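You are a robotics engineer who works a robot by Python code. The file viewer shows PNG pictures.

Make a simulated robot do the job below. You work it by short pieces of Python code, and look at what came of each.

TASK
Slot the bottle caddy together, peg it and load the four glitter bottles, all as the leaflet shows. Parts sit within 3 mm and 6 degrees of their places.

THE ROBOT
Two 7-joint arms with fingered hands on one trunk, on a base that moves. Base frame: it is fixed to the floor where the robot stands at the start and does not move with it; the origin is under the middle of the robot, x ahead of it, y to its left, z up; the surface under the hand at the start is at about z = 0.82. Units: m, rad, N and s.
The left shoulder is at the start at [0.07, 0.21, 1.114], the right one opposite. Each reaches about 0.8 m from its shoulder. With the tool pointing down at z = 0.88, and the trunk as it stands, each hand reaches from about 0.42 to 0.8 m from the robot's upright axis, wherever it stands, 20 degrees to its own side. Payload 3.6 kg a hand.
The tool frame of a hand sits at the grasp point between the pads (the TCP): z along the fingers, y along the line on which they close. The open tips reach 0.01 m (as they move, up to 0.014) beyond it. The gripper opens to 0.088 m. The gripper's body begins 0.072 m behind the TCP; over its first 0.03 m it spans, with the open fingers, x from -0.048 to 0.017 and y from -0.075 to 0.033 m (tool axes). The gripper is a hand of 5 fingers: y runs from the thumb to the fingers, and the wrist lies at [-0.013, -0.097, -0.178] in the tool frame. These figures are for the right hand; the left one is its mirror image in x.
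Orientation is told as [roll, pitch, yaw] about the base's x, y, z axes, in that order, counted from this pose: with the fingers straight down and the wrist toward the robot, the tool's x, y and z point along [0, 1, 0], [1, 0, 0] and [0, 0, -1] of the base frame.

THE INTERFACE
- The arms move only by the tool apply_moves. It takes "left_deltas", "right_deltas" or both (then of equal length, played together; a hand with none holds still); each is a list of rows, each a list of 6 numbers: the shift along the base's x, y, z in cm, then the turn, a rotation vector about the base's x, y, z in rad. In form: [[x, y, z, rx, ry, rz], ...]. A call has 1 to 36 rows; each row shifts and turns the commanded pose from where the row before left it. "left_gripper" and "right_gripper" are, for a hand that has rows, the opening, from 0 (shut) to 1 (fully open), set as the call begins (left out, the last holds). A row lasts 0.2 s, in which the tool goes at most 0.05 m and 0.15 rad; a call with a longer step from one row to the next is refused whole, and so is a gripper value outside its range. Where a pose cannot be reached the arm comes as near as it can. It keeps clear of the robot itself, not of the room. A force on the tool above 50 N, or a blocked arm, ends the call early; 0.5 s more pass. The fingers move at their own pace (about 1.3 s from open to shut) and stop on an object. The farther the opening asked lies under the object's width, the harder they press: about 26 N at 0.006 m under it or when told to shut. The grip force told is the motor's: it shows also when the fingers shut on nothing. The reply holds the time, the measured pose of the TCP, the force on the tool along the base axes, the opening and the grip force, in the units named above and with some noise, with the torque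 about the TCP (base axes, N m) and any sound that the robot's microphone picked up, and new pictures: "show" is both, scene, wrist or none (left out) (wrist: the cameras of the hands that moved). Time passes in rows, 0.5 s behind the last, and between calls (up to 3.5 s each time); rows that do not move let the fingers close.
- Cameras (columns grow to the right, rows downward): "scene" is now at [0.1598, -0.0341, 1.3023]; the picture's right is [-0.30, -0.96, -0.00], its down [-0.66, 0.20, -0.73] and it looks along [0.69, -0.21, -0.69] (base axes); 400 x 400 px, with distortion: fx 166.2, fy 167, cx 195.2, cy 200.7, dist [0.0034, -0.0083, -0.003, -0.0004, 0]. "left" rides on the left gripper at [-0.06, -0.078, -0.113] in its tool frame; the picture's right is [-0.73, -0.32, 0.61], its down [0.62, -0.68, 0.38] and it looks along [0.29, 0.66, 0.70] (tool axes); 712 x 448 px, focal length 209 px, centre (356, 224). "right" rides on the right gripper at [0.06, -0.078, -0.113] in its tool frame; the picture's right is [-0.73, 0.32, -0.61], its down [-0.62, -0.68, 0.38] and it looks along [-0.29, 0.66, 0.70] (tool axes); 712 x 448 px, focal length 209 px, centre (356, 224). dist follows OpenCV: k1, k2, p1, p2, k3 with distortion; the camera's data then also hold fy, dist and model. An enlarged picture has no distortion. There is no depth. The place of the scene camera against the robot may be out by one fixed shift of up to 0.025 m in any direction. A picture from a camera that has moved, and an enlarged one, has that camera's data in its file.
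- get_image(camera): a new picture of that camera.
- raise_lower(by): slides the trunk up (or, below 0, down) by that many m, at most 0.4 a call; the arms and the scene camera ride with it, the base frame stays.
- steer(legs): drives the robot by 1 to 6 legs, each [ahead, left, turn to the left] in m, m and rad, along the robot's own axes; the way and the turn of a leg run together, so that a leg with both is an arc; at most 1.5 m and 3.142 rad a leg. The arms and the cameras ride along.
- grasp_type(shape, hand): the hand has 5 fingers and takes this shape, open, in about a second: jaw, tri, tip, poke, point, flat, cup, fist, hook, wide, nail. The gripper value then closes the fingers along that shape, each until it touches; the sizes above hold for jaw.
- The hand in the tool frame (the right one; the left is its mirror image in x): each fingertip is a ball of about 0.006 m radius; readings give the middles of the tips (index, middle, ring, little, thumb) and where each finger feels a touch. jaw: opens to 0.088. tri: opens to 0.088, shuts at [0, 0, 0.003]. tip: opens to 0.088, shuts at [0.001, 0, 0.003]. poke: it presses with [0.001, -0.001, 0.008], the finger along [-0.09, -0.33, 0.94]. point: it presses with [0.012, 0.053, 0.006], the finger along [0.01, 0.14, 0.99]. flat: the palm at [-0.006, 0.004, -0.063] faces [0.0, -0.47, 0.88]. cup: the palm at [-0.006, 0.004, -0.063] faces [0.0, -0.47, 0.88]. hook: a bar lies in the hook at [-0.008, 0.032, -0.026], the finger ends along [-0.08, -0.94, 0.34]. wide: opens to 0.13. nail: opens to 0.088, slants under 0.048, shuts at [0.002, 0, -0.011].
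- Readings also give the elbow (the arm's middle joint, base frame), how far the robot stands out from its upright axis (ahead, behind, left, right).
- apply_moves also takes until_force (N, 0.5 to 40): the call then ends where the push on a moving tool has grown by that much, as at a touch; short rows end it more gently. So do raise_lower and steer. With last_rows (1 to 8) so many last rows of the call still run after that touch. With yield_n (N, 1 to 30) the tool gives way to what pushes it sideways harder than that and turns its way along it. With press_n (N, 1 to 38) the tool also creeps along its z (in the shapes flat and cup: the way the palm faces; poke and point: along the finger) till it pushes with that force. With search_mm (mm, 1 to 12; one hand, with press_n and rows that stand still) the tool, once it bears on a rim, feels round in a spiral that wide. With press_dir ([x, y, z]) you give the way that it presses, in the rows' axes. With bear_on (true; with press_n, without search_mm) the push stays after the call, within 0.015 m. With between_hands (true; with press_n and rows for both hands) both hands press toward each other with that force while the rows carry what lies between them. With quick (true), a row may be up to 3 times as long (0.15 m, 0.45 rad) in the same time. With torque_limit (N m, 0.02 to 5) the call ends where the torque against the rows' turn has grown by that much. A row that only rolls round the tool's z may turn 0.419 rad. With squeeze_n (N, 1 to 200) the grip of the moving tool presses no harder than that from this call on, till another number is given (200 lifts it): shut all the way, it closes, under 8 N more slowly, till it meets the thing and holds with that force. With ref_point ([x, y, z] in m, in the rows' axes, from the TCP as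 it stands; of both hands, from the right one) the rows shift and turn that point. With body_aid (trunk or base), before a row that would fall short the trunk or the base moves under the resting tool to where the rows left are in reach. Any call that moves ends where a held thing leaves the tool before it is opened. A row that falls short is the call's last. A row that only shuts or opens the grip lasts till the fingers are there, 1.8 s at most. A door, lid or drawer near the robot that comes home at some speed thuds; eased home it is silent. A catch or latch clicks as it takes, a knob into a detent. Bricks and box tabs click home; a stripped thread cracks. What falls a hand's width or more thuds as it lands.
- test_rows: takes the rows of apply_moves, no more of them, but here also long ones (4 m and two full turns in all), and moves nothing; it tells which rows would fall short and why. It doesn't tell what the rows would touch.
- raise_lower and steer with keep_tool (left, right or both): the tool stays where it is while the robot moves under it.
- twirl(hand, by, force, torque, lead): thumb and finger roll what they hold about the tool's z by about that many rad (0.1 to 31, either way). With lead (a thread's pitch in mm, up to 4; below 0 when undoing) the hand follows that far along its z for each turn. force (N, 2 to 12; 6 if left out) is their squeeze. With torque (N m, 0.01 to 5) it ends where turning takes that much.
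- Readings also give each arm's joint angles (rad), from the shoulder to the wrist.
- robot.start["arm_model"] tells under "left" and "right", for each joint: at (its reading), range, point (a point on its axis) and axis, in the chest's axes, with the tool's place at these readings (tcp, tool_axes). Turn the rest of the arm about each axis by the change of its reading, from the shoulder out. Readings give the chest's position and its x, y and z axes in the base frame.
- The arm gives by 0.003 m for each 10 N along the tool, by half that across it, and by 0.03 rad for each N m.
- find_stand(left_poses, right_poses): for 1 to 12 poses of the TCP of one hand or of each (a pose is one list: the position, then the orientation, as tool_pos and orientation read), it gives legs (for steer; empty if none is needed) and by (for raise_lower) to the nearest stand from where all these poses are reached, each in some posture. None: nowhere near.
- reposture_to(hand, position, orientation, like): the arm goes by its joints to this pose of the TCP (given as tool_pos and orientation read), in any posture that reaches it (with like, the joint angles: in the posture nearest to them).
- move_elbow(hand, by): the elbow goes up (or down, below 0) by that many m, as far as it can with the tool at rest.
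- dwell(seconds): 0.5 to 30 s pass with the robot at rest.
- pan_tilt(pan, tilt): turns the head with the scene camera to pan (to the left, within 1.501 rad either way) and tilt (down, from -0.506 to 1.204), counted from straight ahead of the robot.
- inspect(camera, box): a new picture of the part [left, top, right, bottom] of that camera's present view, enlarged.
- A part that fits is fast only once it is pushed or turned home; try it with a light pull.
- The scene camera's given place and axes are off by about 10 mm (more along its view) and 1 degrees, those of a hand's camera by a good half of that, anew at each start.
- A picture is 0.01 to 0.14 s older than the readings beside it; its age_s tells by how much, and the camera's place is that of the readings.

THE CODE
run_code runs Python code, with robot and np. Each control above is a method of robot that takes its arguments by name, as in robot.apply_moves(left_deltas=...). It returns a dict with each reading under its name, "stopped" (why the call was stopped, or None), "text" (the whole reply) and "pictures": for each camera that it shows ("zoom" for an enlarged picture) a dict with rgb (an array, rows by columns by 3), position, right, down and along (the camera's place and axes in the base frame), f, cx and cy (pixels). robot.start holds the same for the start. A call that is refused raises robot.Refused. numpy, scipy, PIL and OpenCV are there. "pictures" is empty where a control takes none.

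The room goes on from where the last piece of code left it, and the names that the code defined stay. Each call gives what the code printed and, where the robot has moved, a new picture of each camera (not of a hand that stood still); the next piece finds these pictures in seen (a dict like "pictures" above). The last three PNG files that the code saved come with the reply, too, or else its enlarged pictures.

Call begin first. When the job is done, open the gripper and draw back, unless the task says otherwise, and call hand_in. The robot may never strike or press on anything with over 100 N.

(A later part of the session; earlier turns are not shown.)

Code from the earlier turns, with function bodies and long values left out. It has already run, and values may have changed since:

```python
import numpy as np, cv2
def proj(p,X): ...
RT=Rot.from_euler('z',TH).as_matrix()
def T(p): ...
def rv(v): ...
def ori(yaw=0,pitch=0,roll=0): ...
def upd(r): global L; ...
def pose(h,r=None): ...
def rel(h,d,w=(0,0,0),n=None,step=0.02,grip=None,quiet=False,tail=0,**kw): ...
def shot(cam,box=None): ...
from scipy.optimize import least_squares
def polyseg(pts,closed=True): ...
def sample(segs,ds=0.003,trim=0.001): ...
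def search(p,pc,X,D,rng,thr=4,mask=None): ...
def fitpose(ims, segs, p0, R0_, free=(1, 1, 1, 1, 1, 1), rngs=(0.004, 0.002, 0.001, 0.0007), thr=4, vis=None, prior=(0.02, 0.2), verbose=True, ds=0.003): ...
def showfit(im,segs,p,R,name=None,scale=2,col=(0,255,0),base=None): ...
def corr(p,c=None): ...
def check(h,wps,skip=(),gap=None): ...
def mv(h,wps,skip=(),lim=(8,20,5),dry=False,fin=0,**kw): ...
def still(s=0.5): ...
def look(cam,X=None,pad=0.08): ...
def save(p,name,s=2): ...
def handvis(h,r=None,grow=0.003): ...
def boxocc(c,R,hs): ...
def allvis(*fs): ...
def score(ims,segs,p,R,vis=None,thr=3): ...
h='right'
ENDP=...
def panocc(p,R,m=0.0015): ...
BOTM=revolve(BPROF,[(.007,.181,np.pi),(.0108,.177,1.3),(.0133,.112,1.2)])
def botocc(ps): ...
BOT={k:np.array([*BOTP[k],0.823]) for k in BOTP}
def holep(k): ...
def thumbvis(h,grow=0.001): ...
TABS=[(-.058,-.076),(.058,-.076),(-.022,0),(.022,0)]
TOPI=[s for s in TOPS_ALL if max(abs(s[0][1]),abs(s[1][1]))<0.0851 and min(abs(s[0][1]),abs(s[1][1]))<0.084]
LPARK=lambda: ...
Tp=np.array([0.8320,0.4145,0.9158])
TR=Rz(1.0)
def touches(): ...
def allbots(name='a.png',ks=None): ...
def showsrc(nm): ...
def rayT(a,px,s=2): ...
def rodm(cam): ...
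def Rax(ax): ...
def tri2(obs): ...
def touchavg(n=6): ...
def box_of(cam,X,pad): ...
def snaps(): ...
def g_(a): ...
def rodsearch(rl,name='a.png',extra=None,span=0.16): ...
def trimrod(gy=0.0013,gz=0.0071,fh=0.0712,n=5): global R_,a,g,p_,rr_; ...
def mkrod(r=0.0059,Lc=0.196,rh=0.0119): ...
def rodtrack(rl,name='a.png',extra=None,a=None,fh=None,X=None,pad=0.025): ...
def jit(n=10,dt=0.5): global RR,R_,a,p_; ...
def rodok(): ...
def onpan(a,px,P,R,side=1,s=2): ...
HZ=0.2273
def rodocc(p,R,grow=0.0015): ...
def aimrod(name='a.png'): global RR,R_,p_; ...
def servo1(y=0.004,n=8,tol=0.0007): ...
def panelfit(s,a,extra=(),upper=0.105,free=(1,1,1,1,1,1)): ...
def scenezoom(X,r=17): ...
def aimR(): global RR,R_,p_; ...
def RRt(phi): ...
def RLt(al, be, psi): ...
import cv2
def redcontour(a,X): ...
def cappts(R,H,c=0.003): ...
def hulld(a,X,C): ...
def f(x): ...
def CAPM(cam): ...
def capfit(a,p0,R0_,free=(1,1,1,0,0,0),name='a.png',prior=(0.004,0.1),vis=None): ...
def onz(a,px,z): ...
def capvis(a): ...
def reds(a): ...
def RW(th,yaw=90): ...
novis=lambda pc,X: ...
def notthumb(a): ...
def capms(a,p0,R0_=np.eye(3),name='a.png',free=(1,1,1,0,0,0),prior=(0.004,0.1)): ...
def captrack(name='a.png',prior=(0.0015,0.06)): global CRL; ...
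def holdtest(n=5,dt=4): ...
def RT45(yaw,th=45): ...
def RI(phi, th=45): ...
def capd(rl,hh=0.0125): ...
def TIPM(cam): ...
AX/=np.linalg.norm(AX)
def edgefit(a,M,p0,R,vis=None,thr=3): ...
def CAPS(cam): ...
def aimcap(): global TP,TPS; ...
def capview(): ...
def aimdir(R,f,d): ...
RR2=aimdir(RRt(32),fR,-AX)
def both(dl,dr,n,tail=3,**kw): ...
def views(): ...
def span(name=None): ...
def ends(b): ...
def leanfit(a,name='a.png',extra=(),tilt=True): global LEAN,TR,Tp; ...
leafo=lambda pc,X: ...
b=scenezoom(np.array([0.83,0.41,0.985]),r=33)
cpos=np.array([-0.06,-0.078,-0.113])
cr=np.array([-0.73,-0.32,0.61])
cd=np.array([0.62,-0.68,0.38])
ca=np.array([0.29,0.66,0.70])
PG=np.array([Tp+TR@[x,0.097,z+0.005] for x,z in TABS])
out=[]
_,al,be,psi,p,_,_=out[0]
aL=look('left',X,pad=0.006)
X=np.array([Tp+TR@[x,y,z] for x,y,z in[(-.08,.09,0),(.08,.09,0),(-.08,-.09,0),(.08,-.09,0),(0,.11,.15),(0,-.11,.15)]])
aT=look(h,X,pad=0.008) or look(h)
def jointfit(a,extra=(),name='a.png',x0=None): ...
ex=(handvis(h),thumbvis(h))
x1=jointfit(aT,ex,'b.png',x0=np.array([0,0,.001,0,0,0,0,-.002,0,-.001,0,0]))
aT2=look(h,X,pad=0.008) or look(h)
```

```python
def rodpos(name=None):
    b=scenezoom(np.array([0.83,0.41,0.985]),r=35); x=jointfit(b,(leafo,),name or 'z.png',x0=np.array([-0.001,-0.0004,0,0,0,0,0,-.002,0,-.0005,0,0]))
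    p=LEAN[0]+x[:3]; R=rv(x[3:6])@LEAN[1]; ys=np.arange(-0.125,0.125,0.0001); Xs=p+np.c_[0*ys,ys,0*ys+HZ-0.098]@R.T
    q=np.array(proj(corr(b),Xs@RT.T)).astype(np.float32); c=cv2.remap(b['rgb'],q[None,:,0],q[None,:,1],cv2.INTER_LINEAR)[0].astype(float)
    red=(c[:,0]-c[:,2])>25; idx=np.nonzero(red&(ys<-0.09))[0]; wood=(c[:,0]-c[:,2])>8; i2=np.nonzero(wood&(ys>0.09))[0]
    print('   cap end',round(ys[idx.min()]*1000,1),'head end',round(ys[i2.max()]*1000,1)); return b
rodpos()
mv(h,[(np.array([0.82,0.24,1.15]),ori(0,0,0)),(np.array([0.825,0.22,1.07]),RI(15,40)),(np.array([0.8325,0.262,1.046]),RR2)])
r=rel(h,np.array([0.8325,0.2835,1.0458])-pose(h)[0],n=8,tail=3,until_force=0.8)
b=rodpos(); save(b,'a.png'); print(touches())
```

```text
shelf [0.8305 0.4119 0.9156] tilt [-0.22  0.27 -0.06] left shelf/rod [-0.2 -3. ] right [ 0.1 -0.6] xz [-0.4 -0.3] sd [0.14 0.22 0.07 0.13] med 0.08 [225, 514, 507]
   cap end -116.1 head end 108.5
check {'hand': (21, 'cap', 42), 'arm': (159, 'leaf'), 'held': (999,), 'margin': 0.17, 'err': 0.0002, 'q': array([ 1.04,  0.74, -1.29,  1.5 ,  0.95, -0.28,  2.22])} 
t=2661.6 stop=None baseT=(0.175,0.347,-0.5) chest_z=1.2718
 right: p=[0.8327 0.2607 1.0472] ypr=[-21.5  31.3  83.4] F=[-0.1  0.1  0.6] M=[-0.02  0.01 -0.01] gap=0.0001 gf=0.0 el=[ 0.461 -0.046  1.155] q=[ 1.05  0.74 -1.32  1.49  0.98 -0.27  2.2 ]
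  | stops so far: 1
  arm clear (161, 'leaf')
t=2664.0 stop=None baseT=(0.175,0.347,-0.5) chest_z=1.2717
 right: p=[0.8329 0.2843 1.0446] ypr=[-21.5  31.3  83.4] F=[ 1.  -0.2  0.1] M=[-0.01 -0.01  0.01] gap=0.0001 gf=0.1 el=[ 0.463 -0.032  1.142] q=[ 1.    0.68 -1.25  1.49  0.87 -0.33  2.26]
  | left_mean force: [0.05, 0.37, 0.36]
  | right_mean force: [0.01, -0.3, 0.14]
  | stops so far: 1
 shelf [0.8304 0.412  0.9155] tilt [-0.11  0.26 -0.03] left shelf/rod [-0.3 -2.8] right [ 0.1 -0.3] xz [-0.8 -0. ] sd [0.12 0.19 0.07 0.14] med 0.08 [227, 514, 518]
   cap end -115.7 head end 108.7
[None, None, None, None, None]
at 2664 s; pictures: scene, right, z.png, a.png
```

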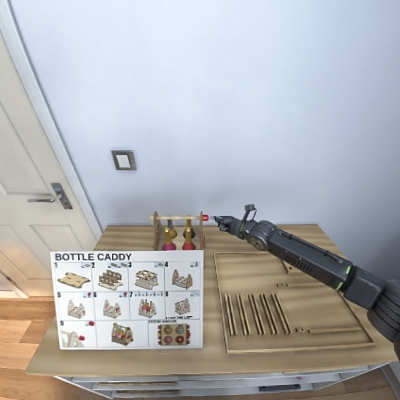

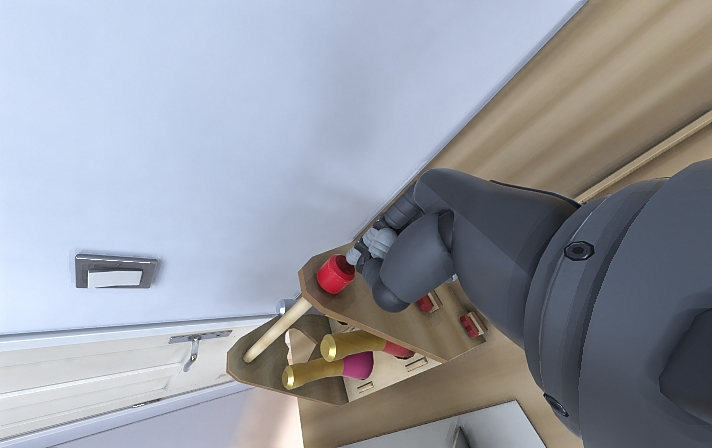

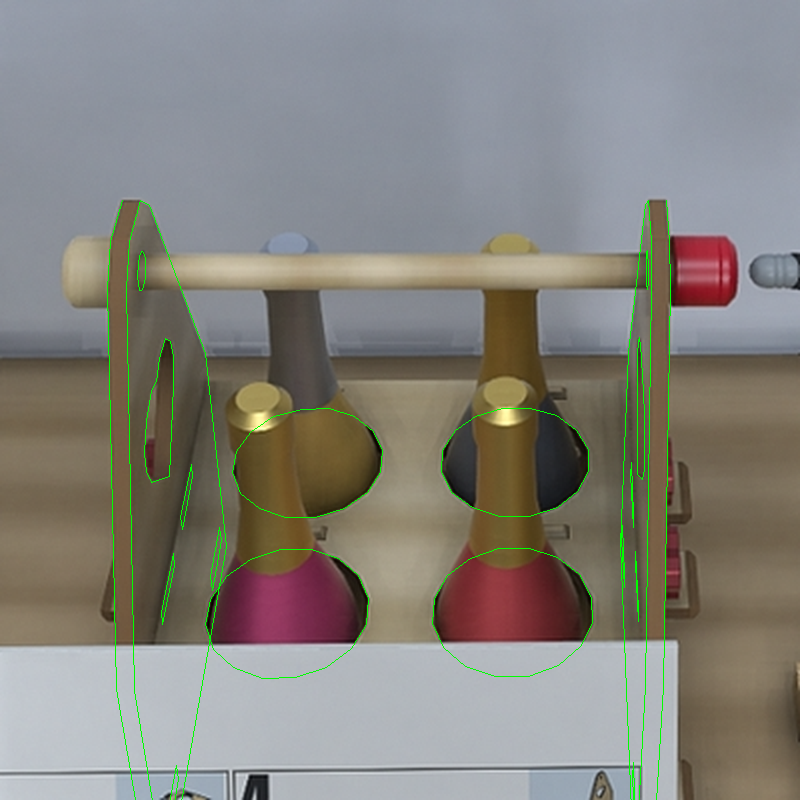

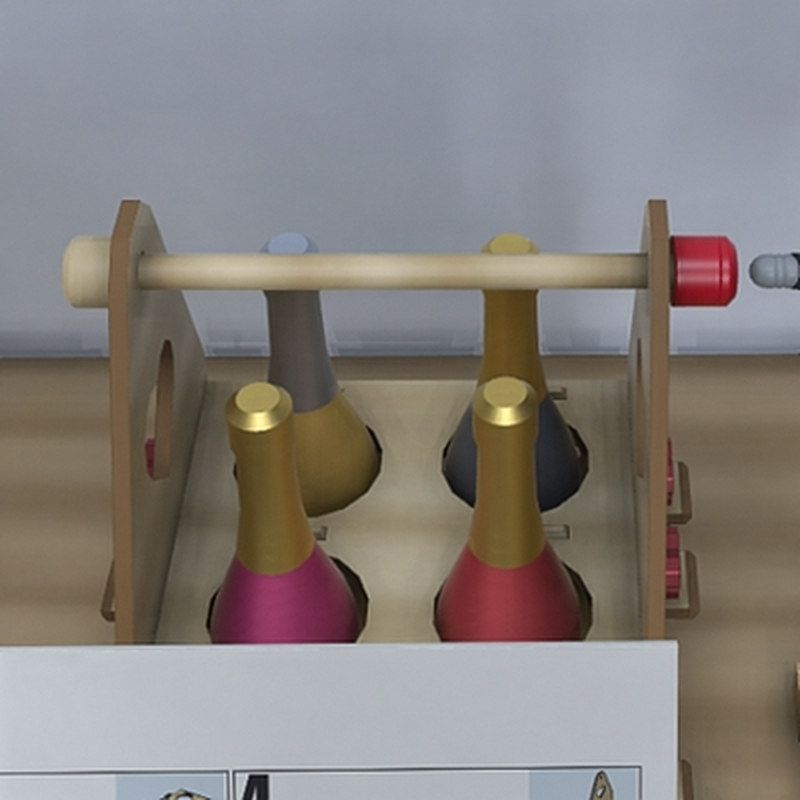

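```python
r=rel(h,-AX*0.005,n=8,tail=3,until_force=1.2); print(touches()); b=rodpos(); save(b,'a.png')
```

```text
t=2666.4 stop=None baseT=(0.175,0.347,-0.5) chest_z=1.2717
 right: p=[0.8323 0.2885 1.0464] ypr=[-21.5  31.3  83.4] F=[-0.5 -0.3  0.7] M=[0.03 0.03 0.01] gap=0.0001 gf=0.0 el=[ 0.464 -0.032  1.136] q=[ 0.99  0.66 -1.23  1.49  0.85 -0.34  2.27]
  | left_mean force: [0.27, 0.19, -0.11]
  | right_mean force: [0.15, 0.15, 0.1]
  | stops so far: 1
[None, None, None, None, None]
 shelf [0.8306 0.412  0.9155] tilt [-0.1   0.24 -0.03] left shelf/rod [-0.3 -2.8] right [ 0.1 -0.3] xz [-0.8  0.1] sd [0.12 0.19 0.07 0.14] med 0.09 [228, 516, 512]
   cap end -115.9 head end 108.7
at 2666 s; pictures: scene, right, z.png, a.png
```

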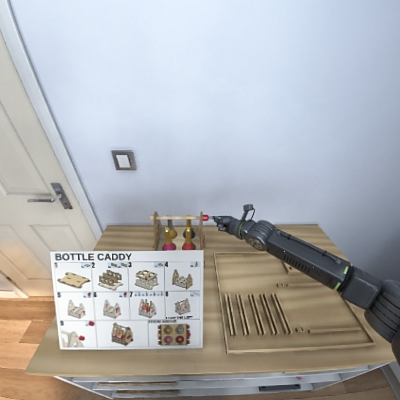

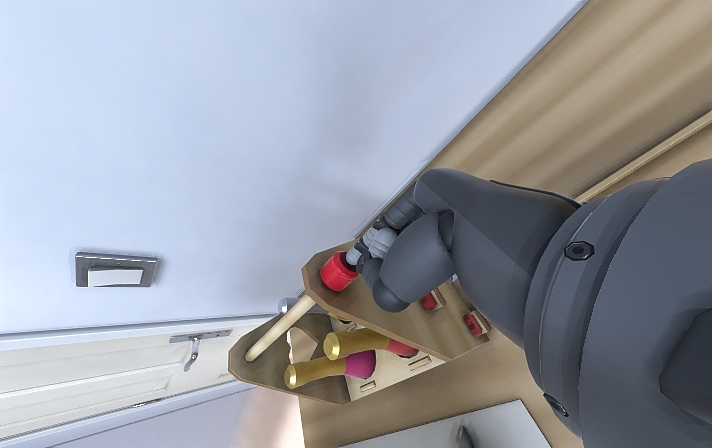

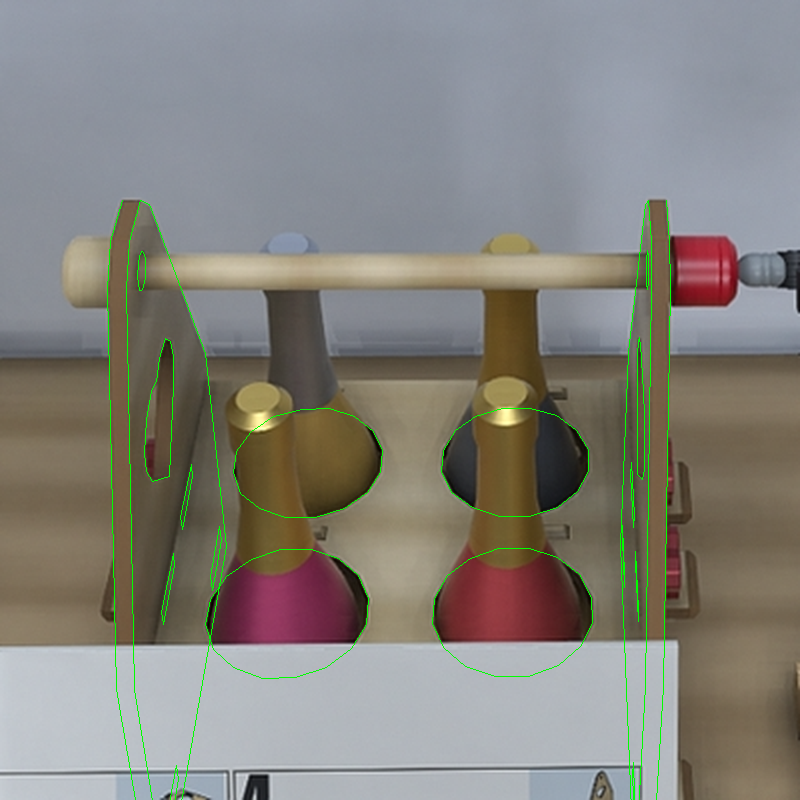

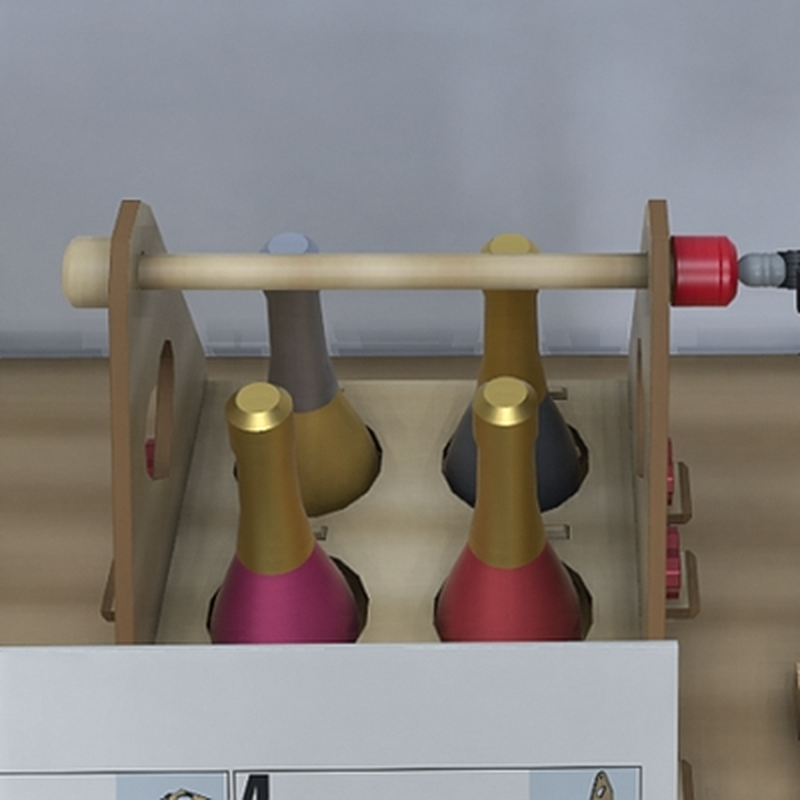

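```python
r=rel(h,-AX*0.0024,n=8,tail=3,until_force=1.2); print(touches()); b=rodpos(); save(b,'a.png')
```

```text
t=2668.8 stop=None baseT=(0.175,0.347,-0.5) chest_z=1.2717
 right: p=[0.8333 0.2915 1.0449] ypr=[-21.4  31.3  83.4] F=[-0.1 -0.  -1.1] M=[-0.03 -0.01 -0.03] gap=0.0001 gf=0.1 el=[ 0.464 -0.028  1.137] q=[ 0.99  0.66 -1.23  1.49  0.84 -0.34  2.27]
  | left_mean force: [-0.32, -0.09, 0.15]
  | right_mean force: [-0.08, 0.05, 0.05]
  | stops so far: 1
[None, None, None, None, None]
 shelf [0.8305 0.4122 0.9155] tilt [-0.15  0.27 -0.05] left shelf/rod [ 0.1 -1.6] right [ 0.2 -0.1] xz [-0.6 -0.2] sd [0.12 0.2  0.07 0.13] med 0.09 [227, 510, 522]
   cap end -114.3 head end 110.3
at 2669 s; pictures: scene, z.png, a.png
```

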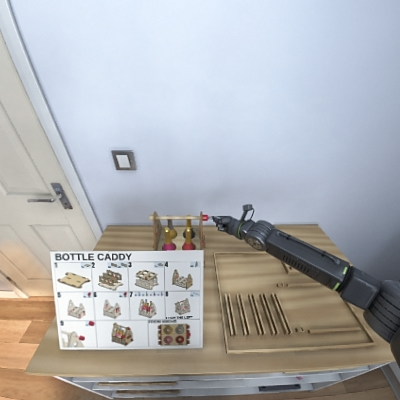

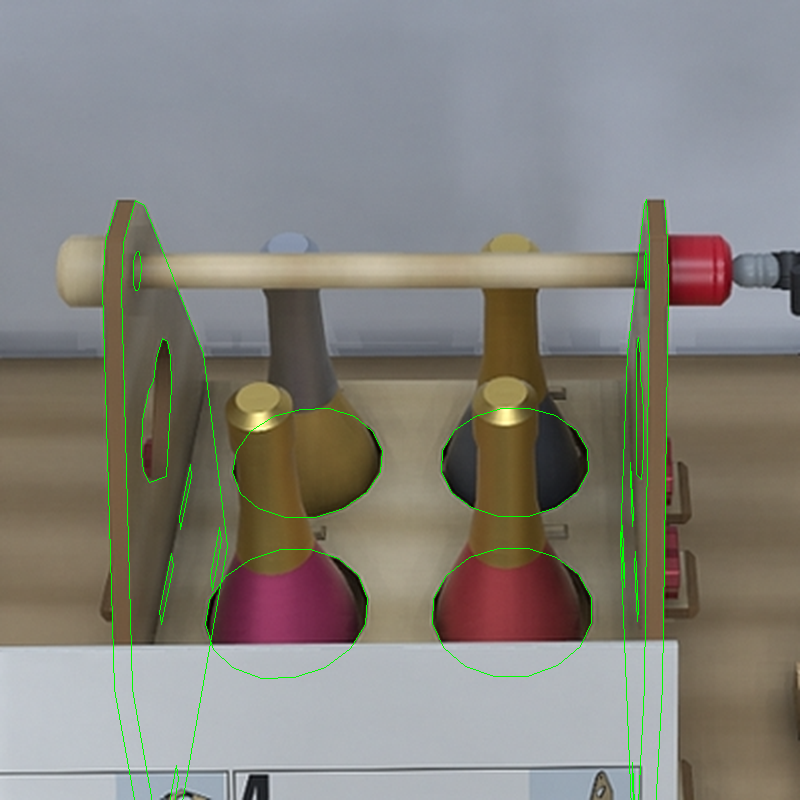

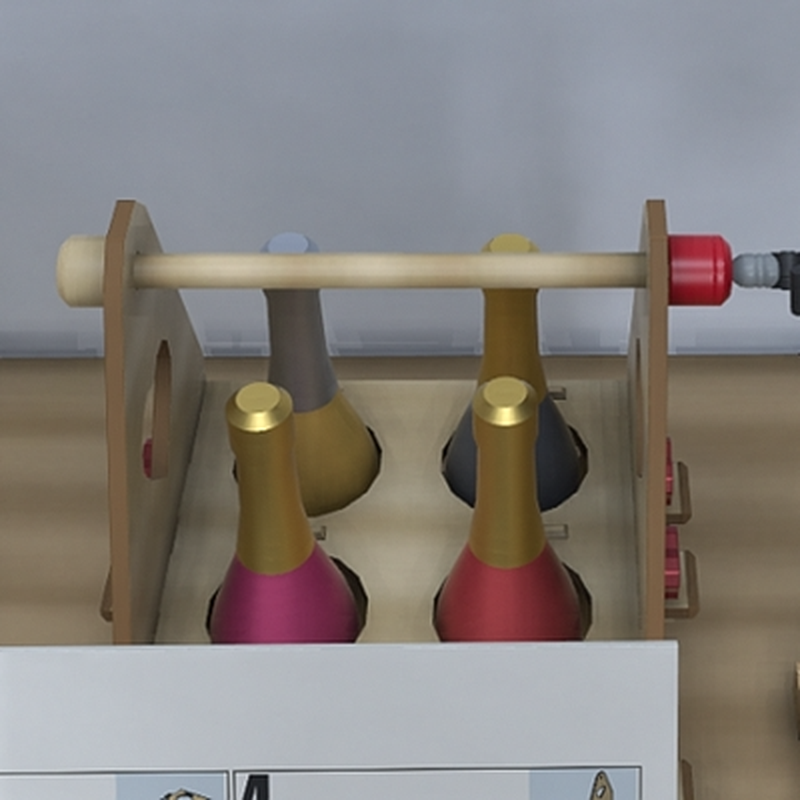

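```python
r=rel(h,-AX*0.0014,n=6,tail=3,until_force=1.2); print(touches()); b=rodpos()
r=rel(h,AX*0.02,n=8,tail=1); b=rodpos()
upd(robot.dwell(seconds=10)); b=rodpos(); save(b,'a.png')
```

```text
t=2670.8 stop=None baseT=(0.175,0.347,-0.5) chest_z=1.2717
 right: p=[0.8321 0.2922 1.0453] ypr=[-21.4  31.3  83.4] F=[ 0.6 -0.9 -0.3] M=[-0.    0.03 -0.03] gap=0.0001 gf=0.1 el=[ 0.465 -0.025  1.136] q=[ 0.98  0.65 -1.22  1.49  0.83 -0.35  2.28]
  | left_mean force: [-0.12, -0.3, 0.25]
  | right_mean force: [-0.07, -0.36, -0.14]
  | right_touch: [[0.0016, -0.0044, 0.0063], -, -, -, -]
  | stops so far: 1
[[0.0016, -0.0044, 0.0063], None, None, None, None]
 shelf [0.8306 0.4125 0.9154] tilt [-0.04  0.22 -0.02] left shelf/rod [ 0.3 -0.3] right [0.2 0.8] xz [-0.9 -0.1] sd [0.13 0.24 0.08 0.22] med 0.11 [228, 500, 501]
   cap end -113.0 head end 111.5
t=2672.9 stop=None baseT=(0.175,0.347,-0.5) chest_z=1.2723
 right: p=[0.8323 0.273  1.0457] ypr=[-21.4  31.3  83.4] F=[-0.6 -0.1  0.7] M=[ 0.02 -0.01 -0.01] gap=0.0001 gf=0.0 el=[ 0.46  -0.043  1.146] q=[ 1.02  0.71 -1.28  1.49  0.91 -0.3   2.24]
  | stops so far: 1
 shelf [0.8306 0.4126 0.9154] tilt [-0.1   0.3  -0.03] left shelf/rod [-0.2 -1.4] right [-0.3 -0.4] xz [-1. -0.] sd [0.13 0.23 0.07 0.23] med 0.09 [230, 510, 501]
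   cap end -114.1 head end 110.6
 shelf [0.8306 0.4125 0.9154] tilt [-0.19  0.33 -0.03] left shelf/rod [-0.2 -1.6] right [-0.3 -0.7] xz [-0.7 -0.2] sd [0.14 0.23 0.07 0.18] med 0.1 [230, 511, 502]
   cap end -114.3 head end 110.4
at 2683 s; pictures: scene, right, z.png, a.png
```

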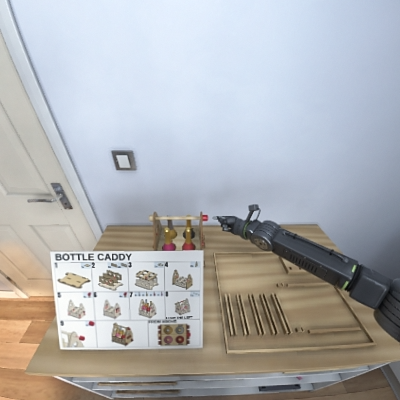

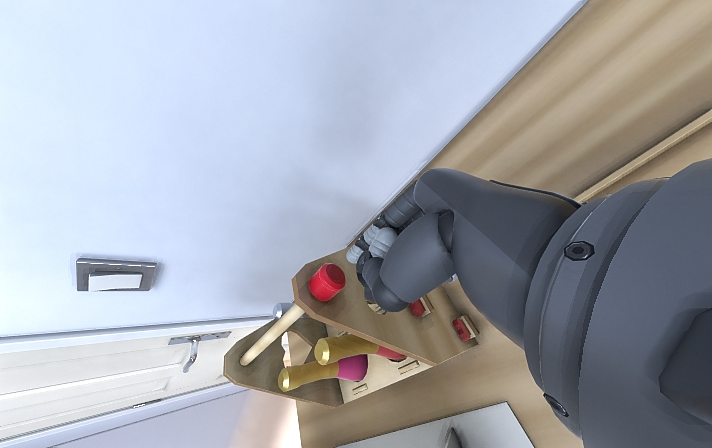

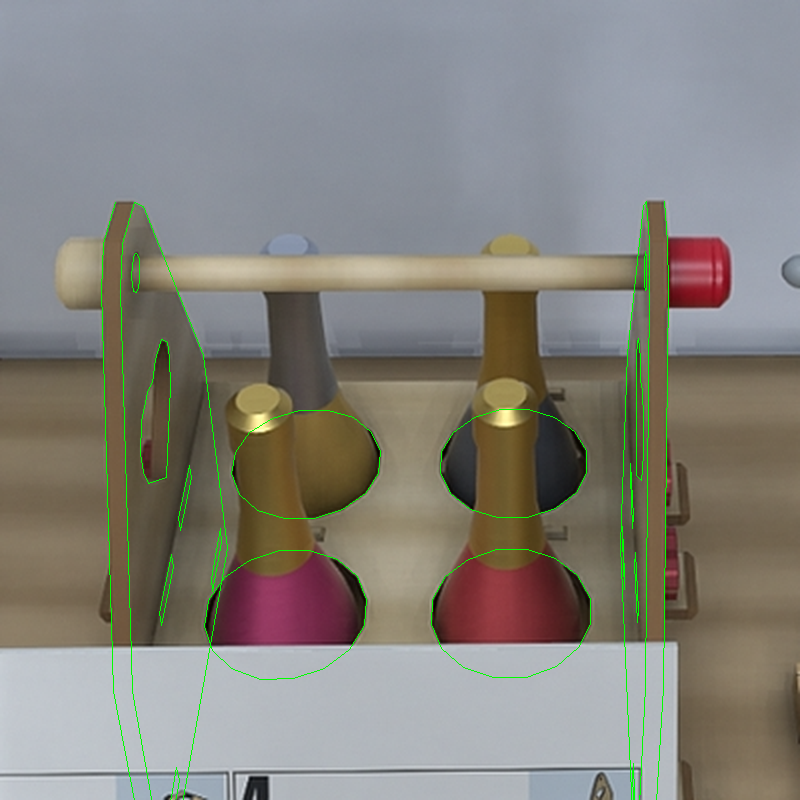

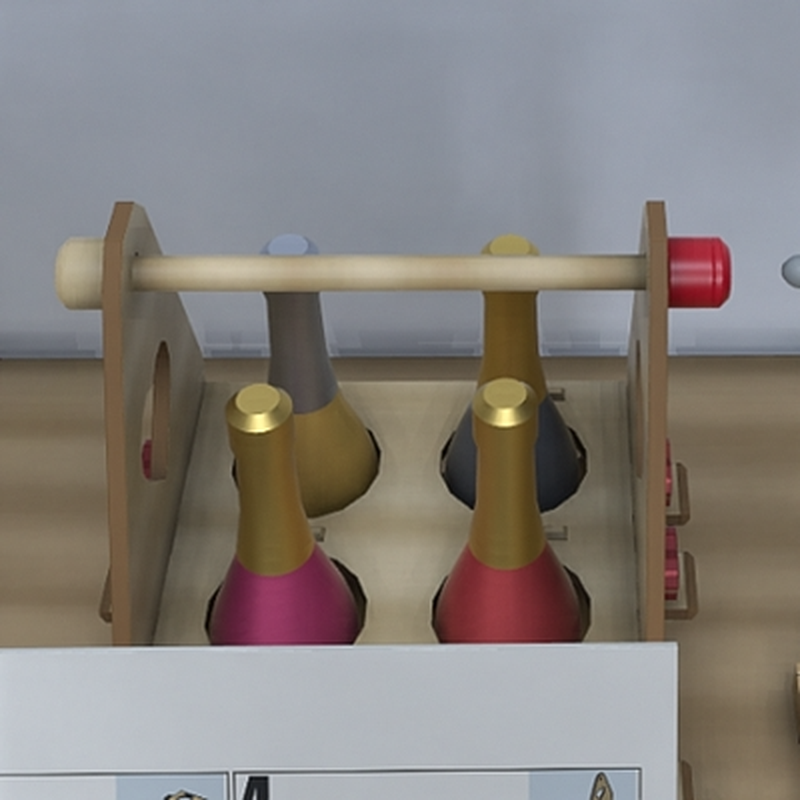

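```python
mv(h,[(np.array([0.825,0.22,1.07]),RI(15,40)),(np.array([0.82,0.24,1.15]),ori(0,0,0)),(np.array([0.825,0.352,1.165]),ori(0,0,0))])
still(0.6); aT3=look(h,X,pad=0.008) or look(h)
x3=jointfit(aT3,(handvis(h),thumbvis(h)),'b.png',x0=np.array([-0.001,0,0,0,0,0,0,-.0015,0,0,0,0.001]))
Tp=LEAN[0]+x3[:3]
o=allbots('a.png'); print({k:round(float(np.linalg.norm(v[:2]))*1000,1) for k,v in o.items()})
```

```text
check {'hand': (13, 'cap', 42), 'arm': (156, 'leaf'), 'held': (999,), 'margin': 0.2, 'err': 0.0002, 'q': array([ 1.82,  0.18, -1.74,  1.2 ,  1.28, -1.21,  1.1 ])} 
t=2687.6 stop=None baseT=(0.175,0.347,-0.5) chest_z=1.2694
 right: p=[0.825  0.3506 1.1638] ypr=[0.3 0.  0.3] F=[-0.3  0.2  0.3] M=[ 0.03  0.01 -0.02] gap=0.0001 gf=0.0 el=[0.541 0.108 1.347] q=[ 1.84  0.19 -1.77  1.21  1.3  -1.19  1.1 ]
  | stops so far: 1
  arm clear (220, 'leaf')
 shelf [0.8318 0.4134 0.9148] tilt [0.06 0.15 0.  ] left shelf/rod [-0.3 -1.5] right [ 0.1 -0.2] xz [-0.4  0.6] sd [0.08 0.15 0.08 0.14] med 0.07 [378, 603, 567]
  top (133, 155) [0.8317 0.4134 0.9148] 1.09
   silver (48, 84) [-1.1  1.3  3.9]
   pink (39, 62) [-2.2  0.2  1. ]
   red (37, 64) [-0.8  1.7  4.9]
   gold (53, 84) [-0.5 -1.6  3.4]
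{'silver': 1.7, 'pink': 2.2, 'red': 1.9, 'gold': 1.6}
at 2688 s; pictures: scene, right, b.png, a.png
```

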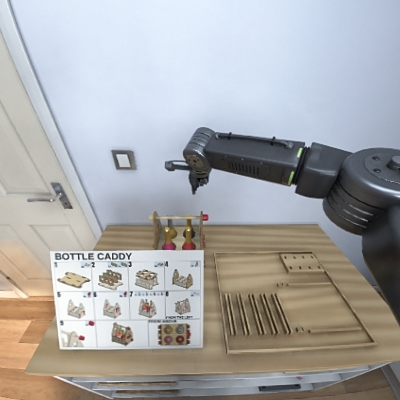

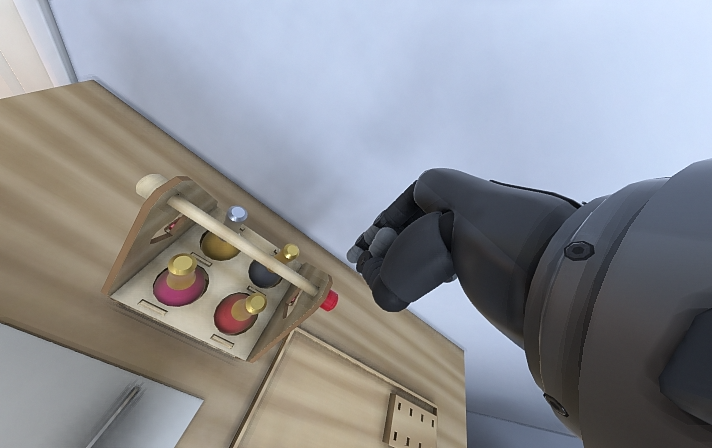

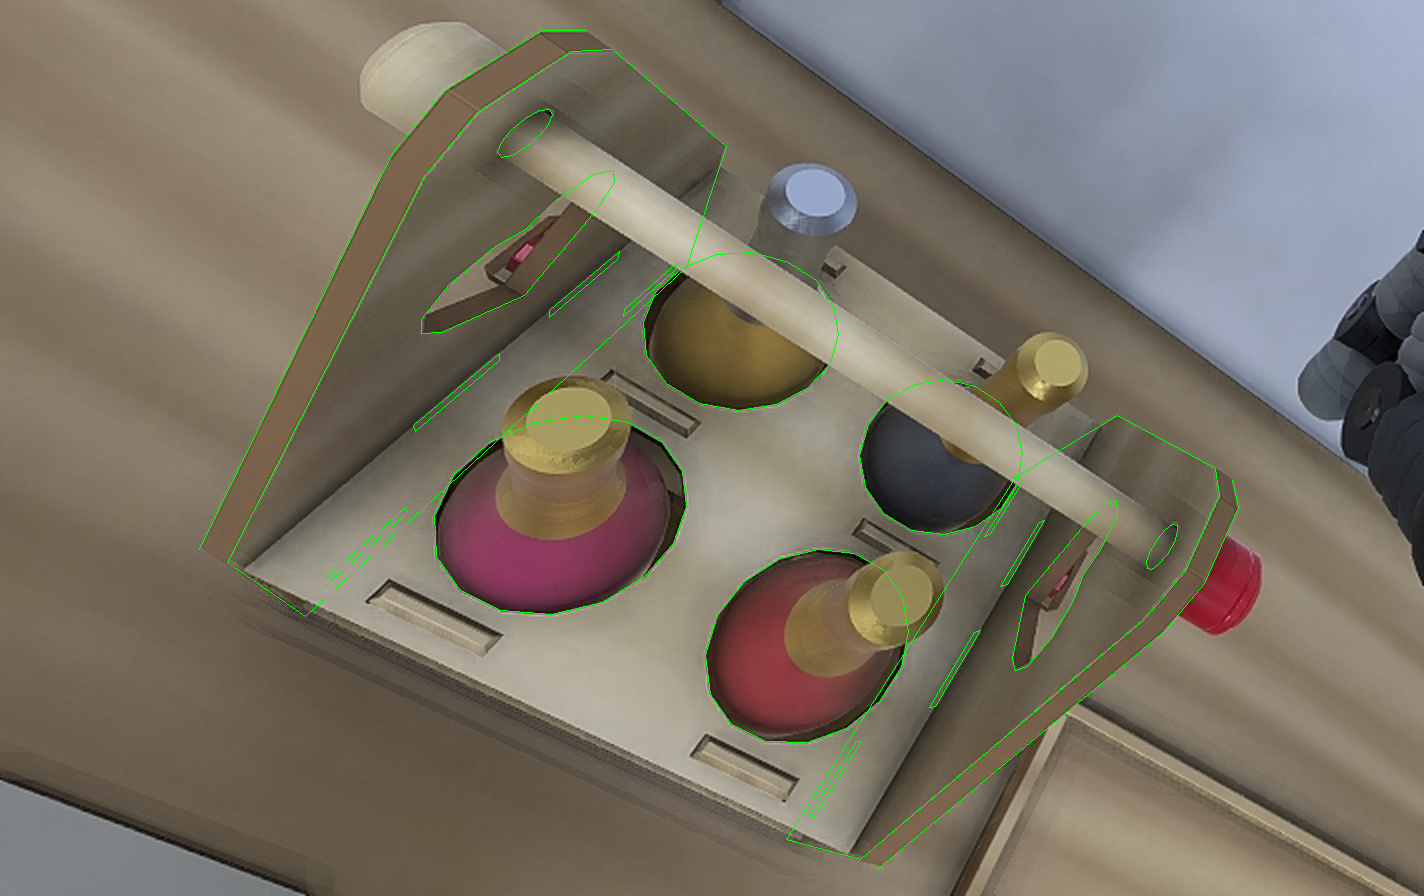

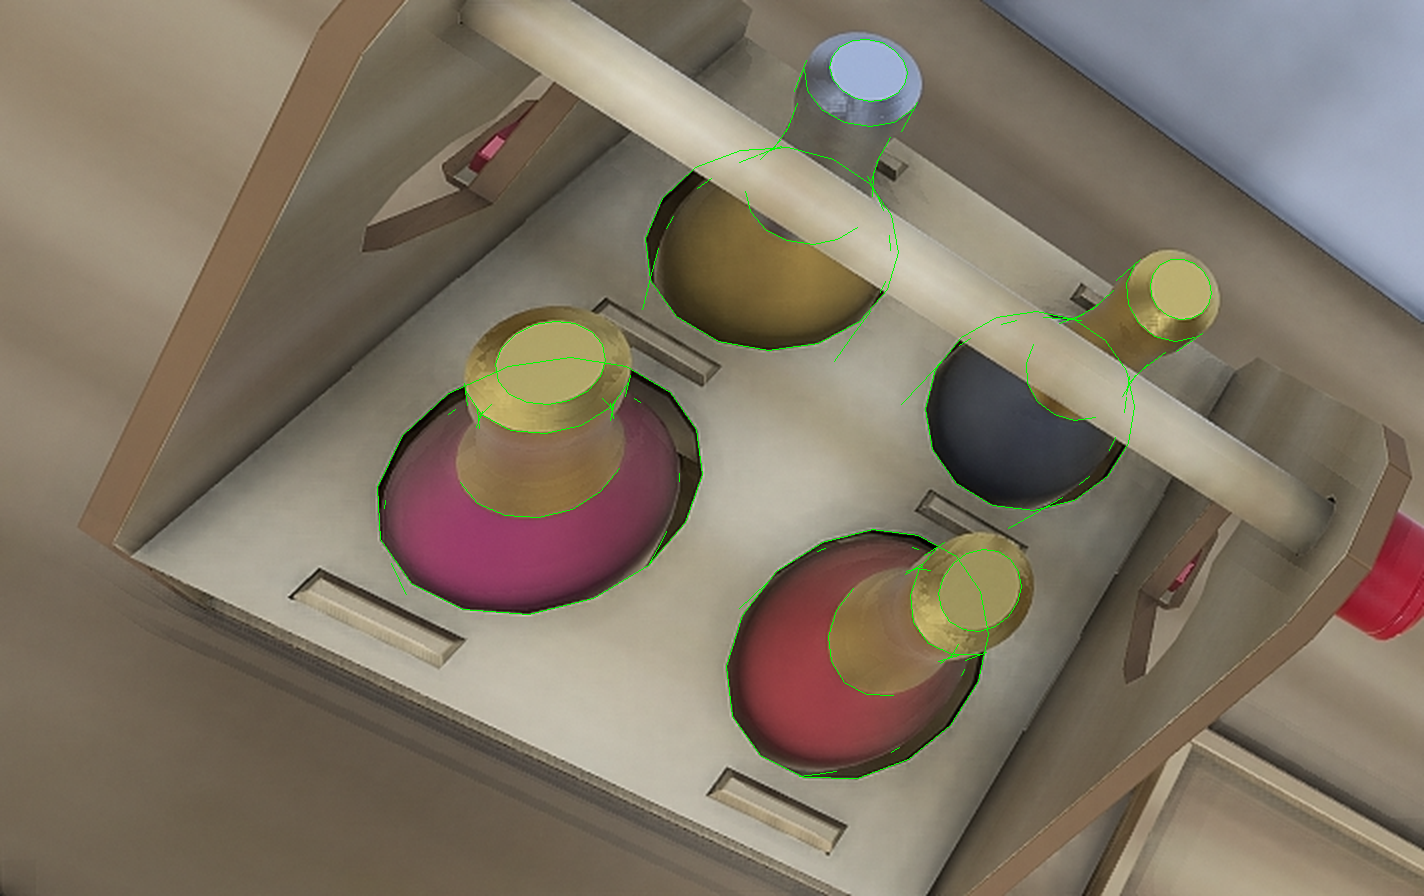

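```python
aB=look(h,np.array([holep(j)+[dx,dy,.185] for j in BOT for dx in(-.012,.012) for dy in(-.012,.012)]),pad=0.01)
bB=scenezoom(np.array([0.83,0.412,1.01]),r=22)
def ring(cam): return polyseg([[0.0068*np.cos(t),0.0068*np.sin(t),0] for t in np.linspace(0,2*np.pi,17)],False)
res={}
for j in BOT:
    p,R=fitpose([aB,bB],BOTM,holep(j)+o[j]*[1,1,0],np.eye(3),free=(1,1,1,0,0,0),vis=lambda pc,X:X[:,2]>1.0,thr=3,verbose=False,ds=0.001,rngs=(.003,.002,.001,.0007),prior=(0.003,0.03))
    print(j,((p-holep(j))*1000).round(1),score([aB,bB],BOTM,p,R,lambda pc,X:X[:,2]>1.0,3)); res[j]=p
im=None
for j in BOT: im=showfit(bB,BOTM,res[j],np.eye(3),'b.png',base=im)
save(shot('scene',[148,305,204,350]),'a.png')
```

```text
silver [ 1.8  0.3 -2.4] (29, 60)
pink [-1.9  0.3 -1.4] (41, 60)
red [ 0.9  0.4 -2. ] (39, 60)
gold [ 1.6 -1.  -0.8] (35, 60)
at 2688 s; pictures: b.png, a.png
```

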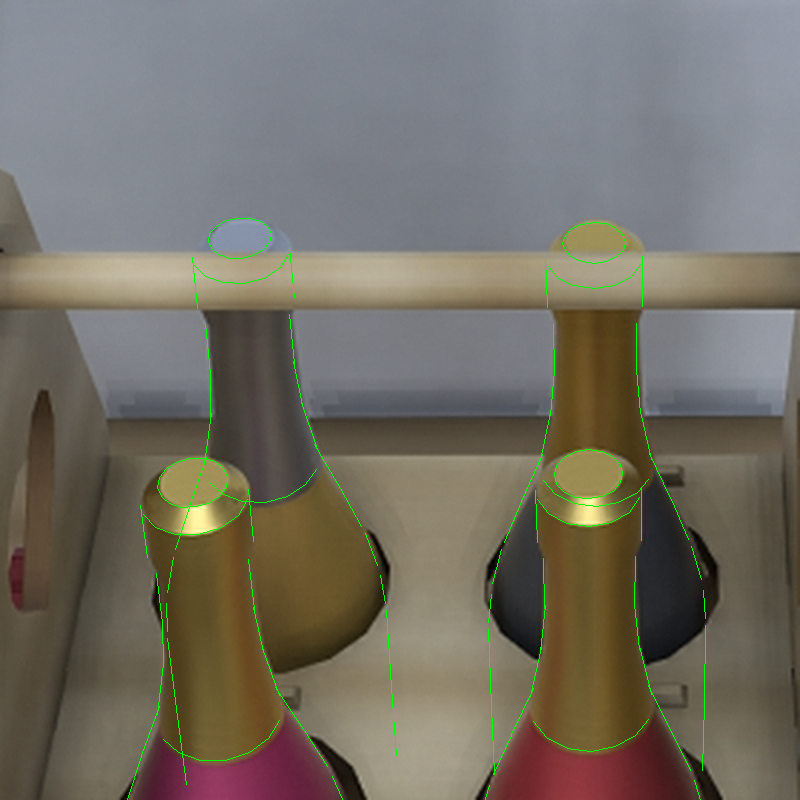

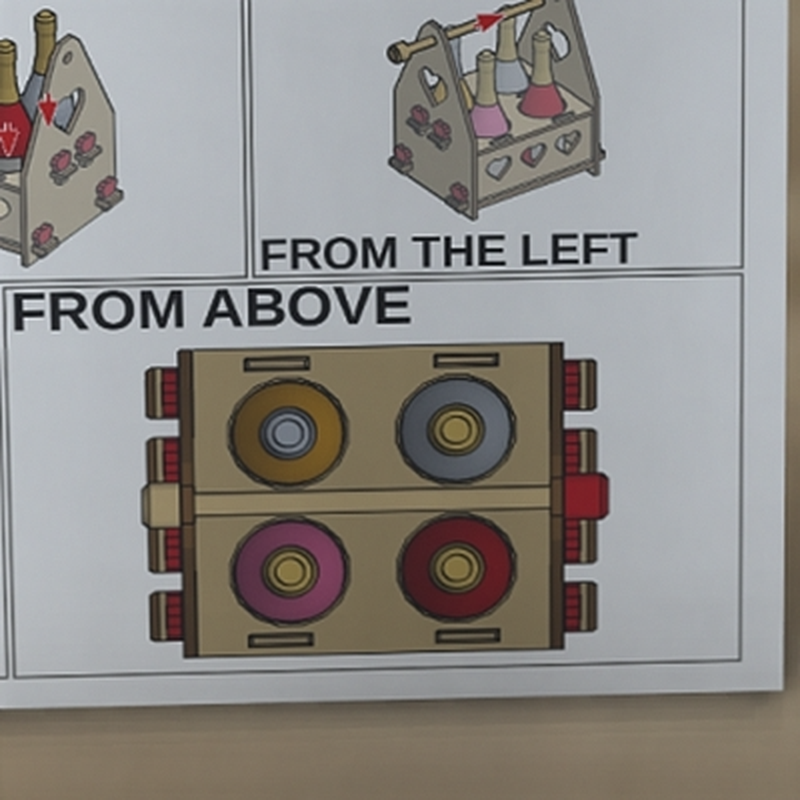

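```python
mv(h,[(np.array([0.80,0.20,1.17]),ori(0,0,0)),(np.array([0.66,0.03,1.13]),ori(-5,0,0))])
upd(robot.grasp_type(shape='jaw',hand=h)); upd(robot.grasp_type(shape='jaw',hand='left'))
r=upd(robot.apply_moves(left_deltas=[[0.]*6]*5,right_deltas=[[0.]*6]*5,left_gripper=1.0,right_gripper=1.0))
print(L['left_finger_gap'],L['right_finger_gap'])
upd(robot.dwell(seconds=10))
b=rodpos('b.png'); save(scenezoom(np.array([0.83,0.41,0.985]),r=45),'a.png')
```

```text
check {'hand': (87, 'ER', 35), 'arm': (222, 'leaf'), 'held': (999,), 'margin': 0.23, 'err': 0.0002, 'q': array([ 1.97,  1.36, -1.88,  2.14,  1.18, -1.19,  0.95])} 
t=2691.5 stop=None baseT=(0.175,0.347,-0.5) chest_z=1.2697
 right: p=[0.6608 0.029  1.1301] ypr=[-5.1 -0.4 -0.4] F=[-0.1  0.3 -0.6] M=[ 0.   -0.01 -0.01] gap=0.0001 gf=0.0 el=[ 0.329 -0.155  1.3  ] q=[ 1.94  1.35 -1.84  2.14  1.16 -1.2   0.96]
  | stops so far: 1
  arm clear (340, 'leaf')
0.0826 0.0814
 shelf [0.8305 0.4125 0.9156] tilt [-0.1   0.2  -0.02] left shelf/rod [ 0.1 -1.2] right [-0.4 -0.4] xz [ 0.1 -0.7] sd [0.13 0.22 0.08 0.17] med 0.11 [224, 501, 508]
   cap end -114.1 head end 110.5
at 2710 s; pictures: scene, right, left, b.png, a.png
```

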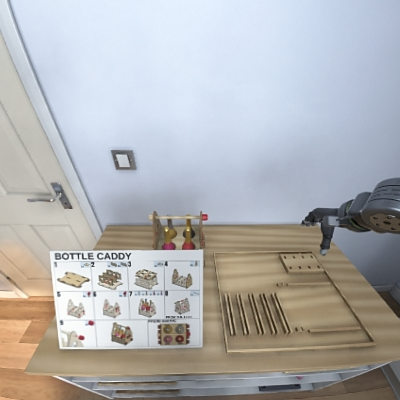

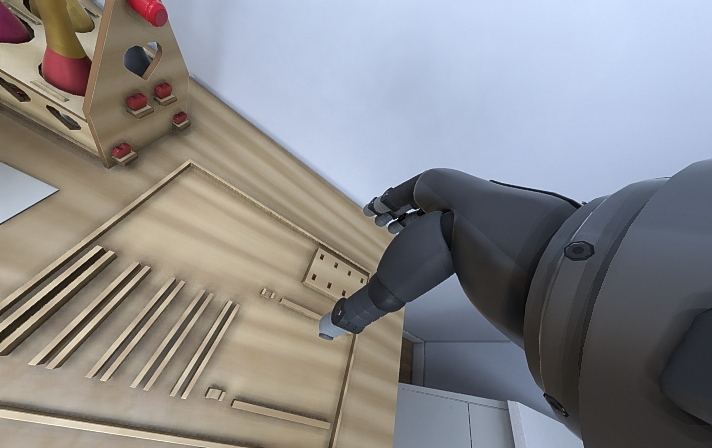

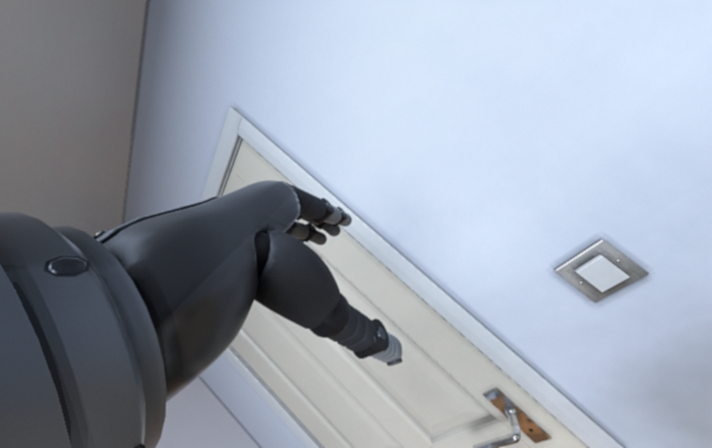

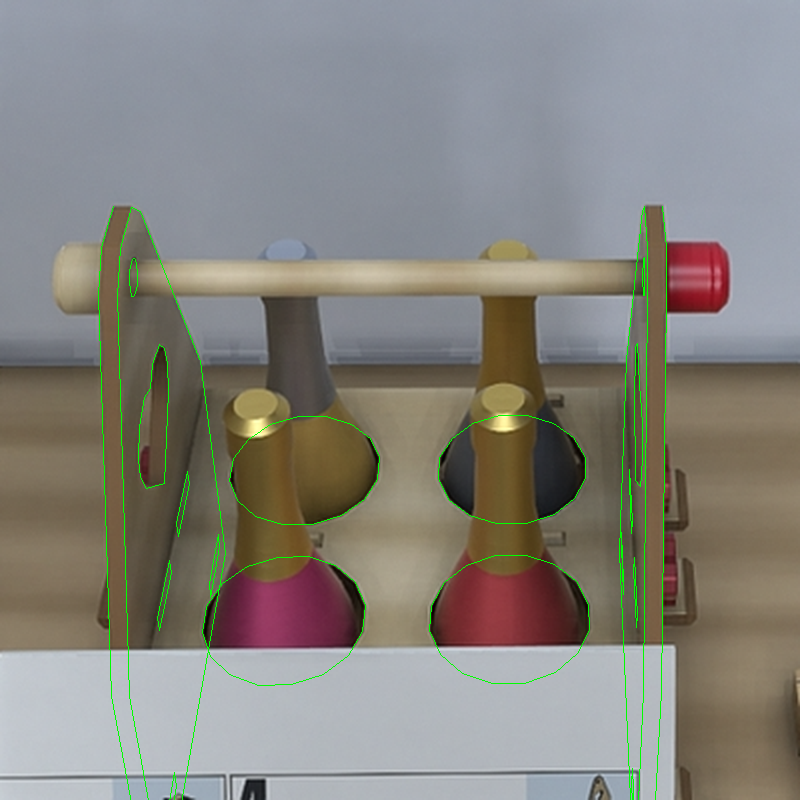

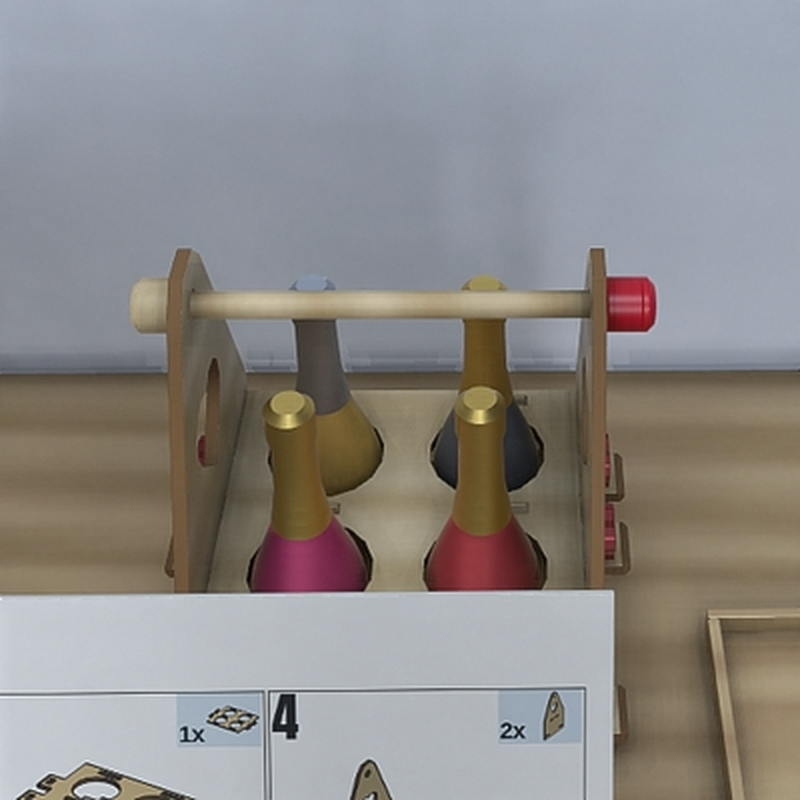

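Request:
hand_in()

```text
Handed in.
```

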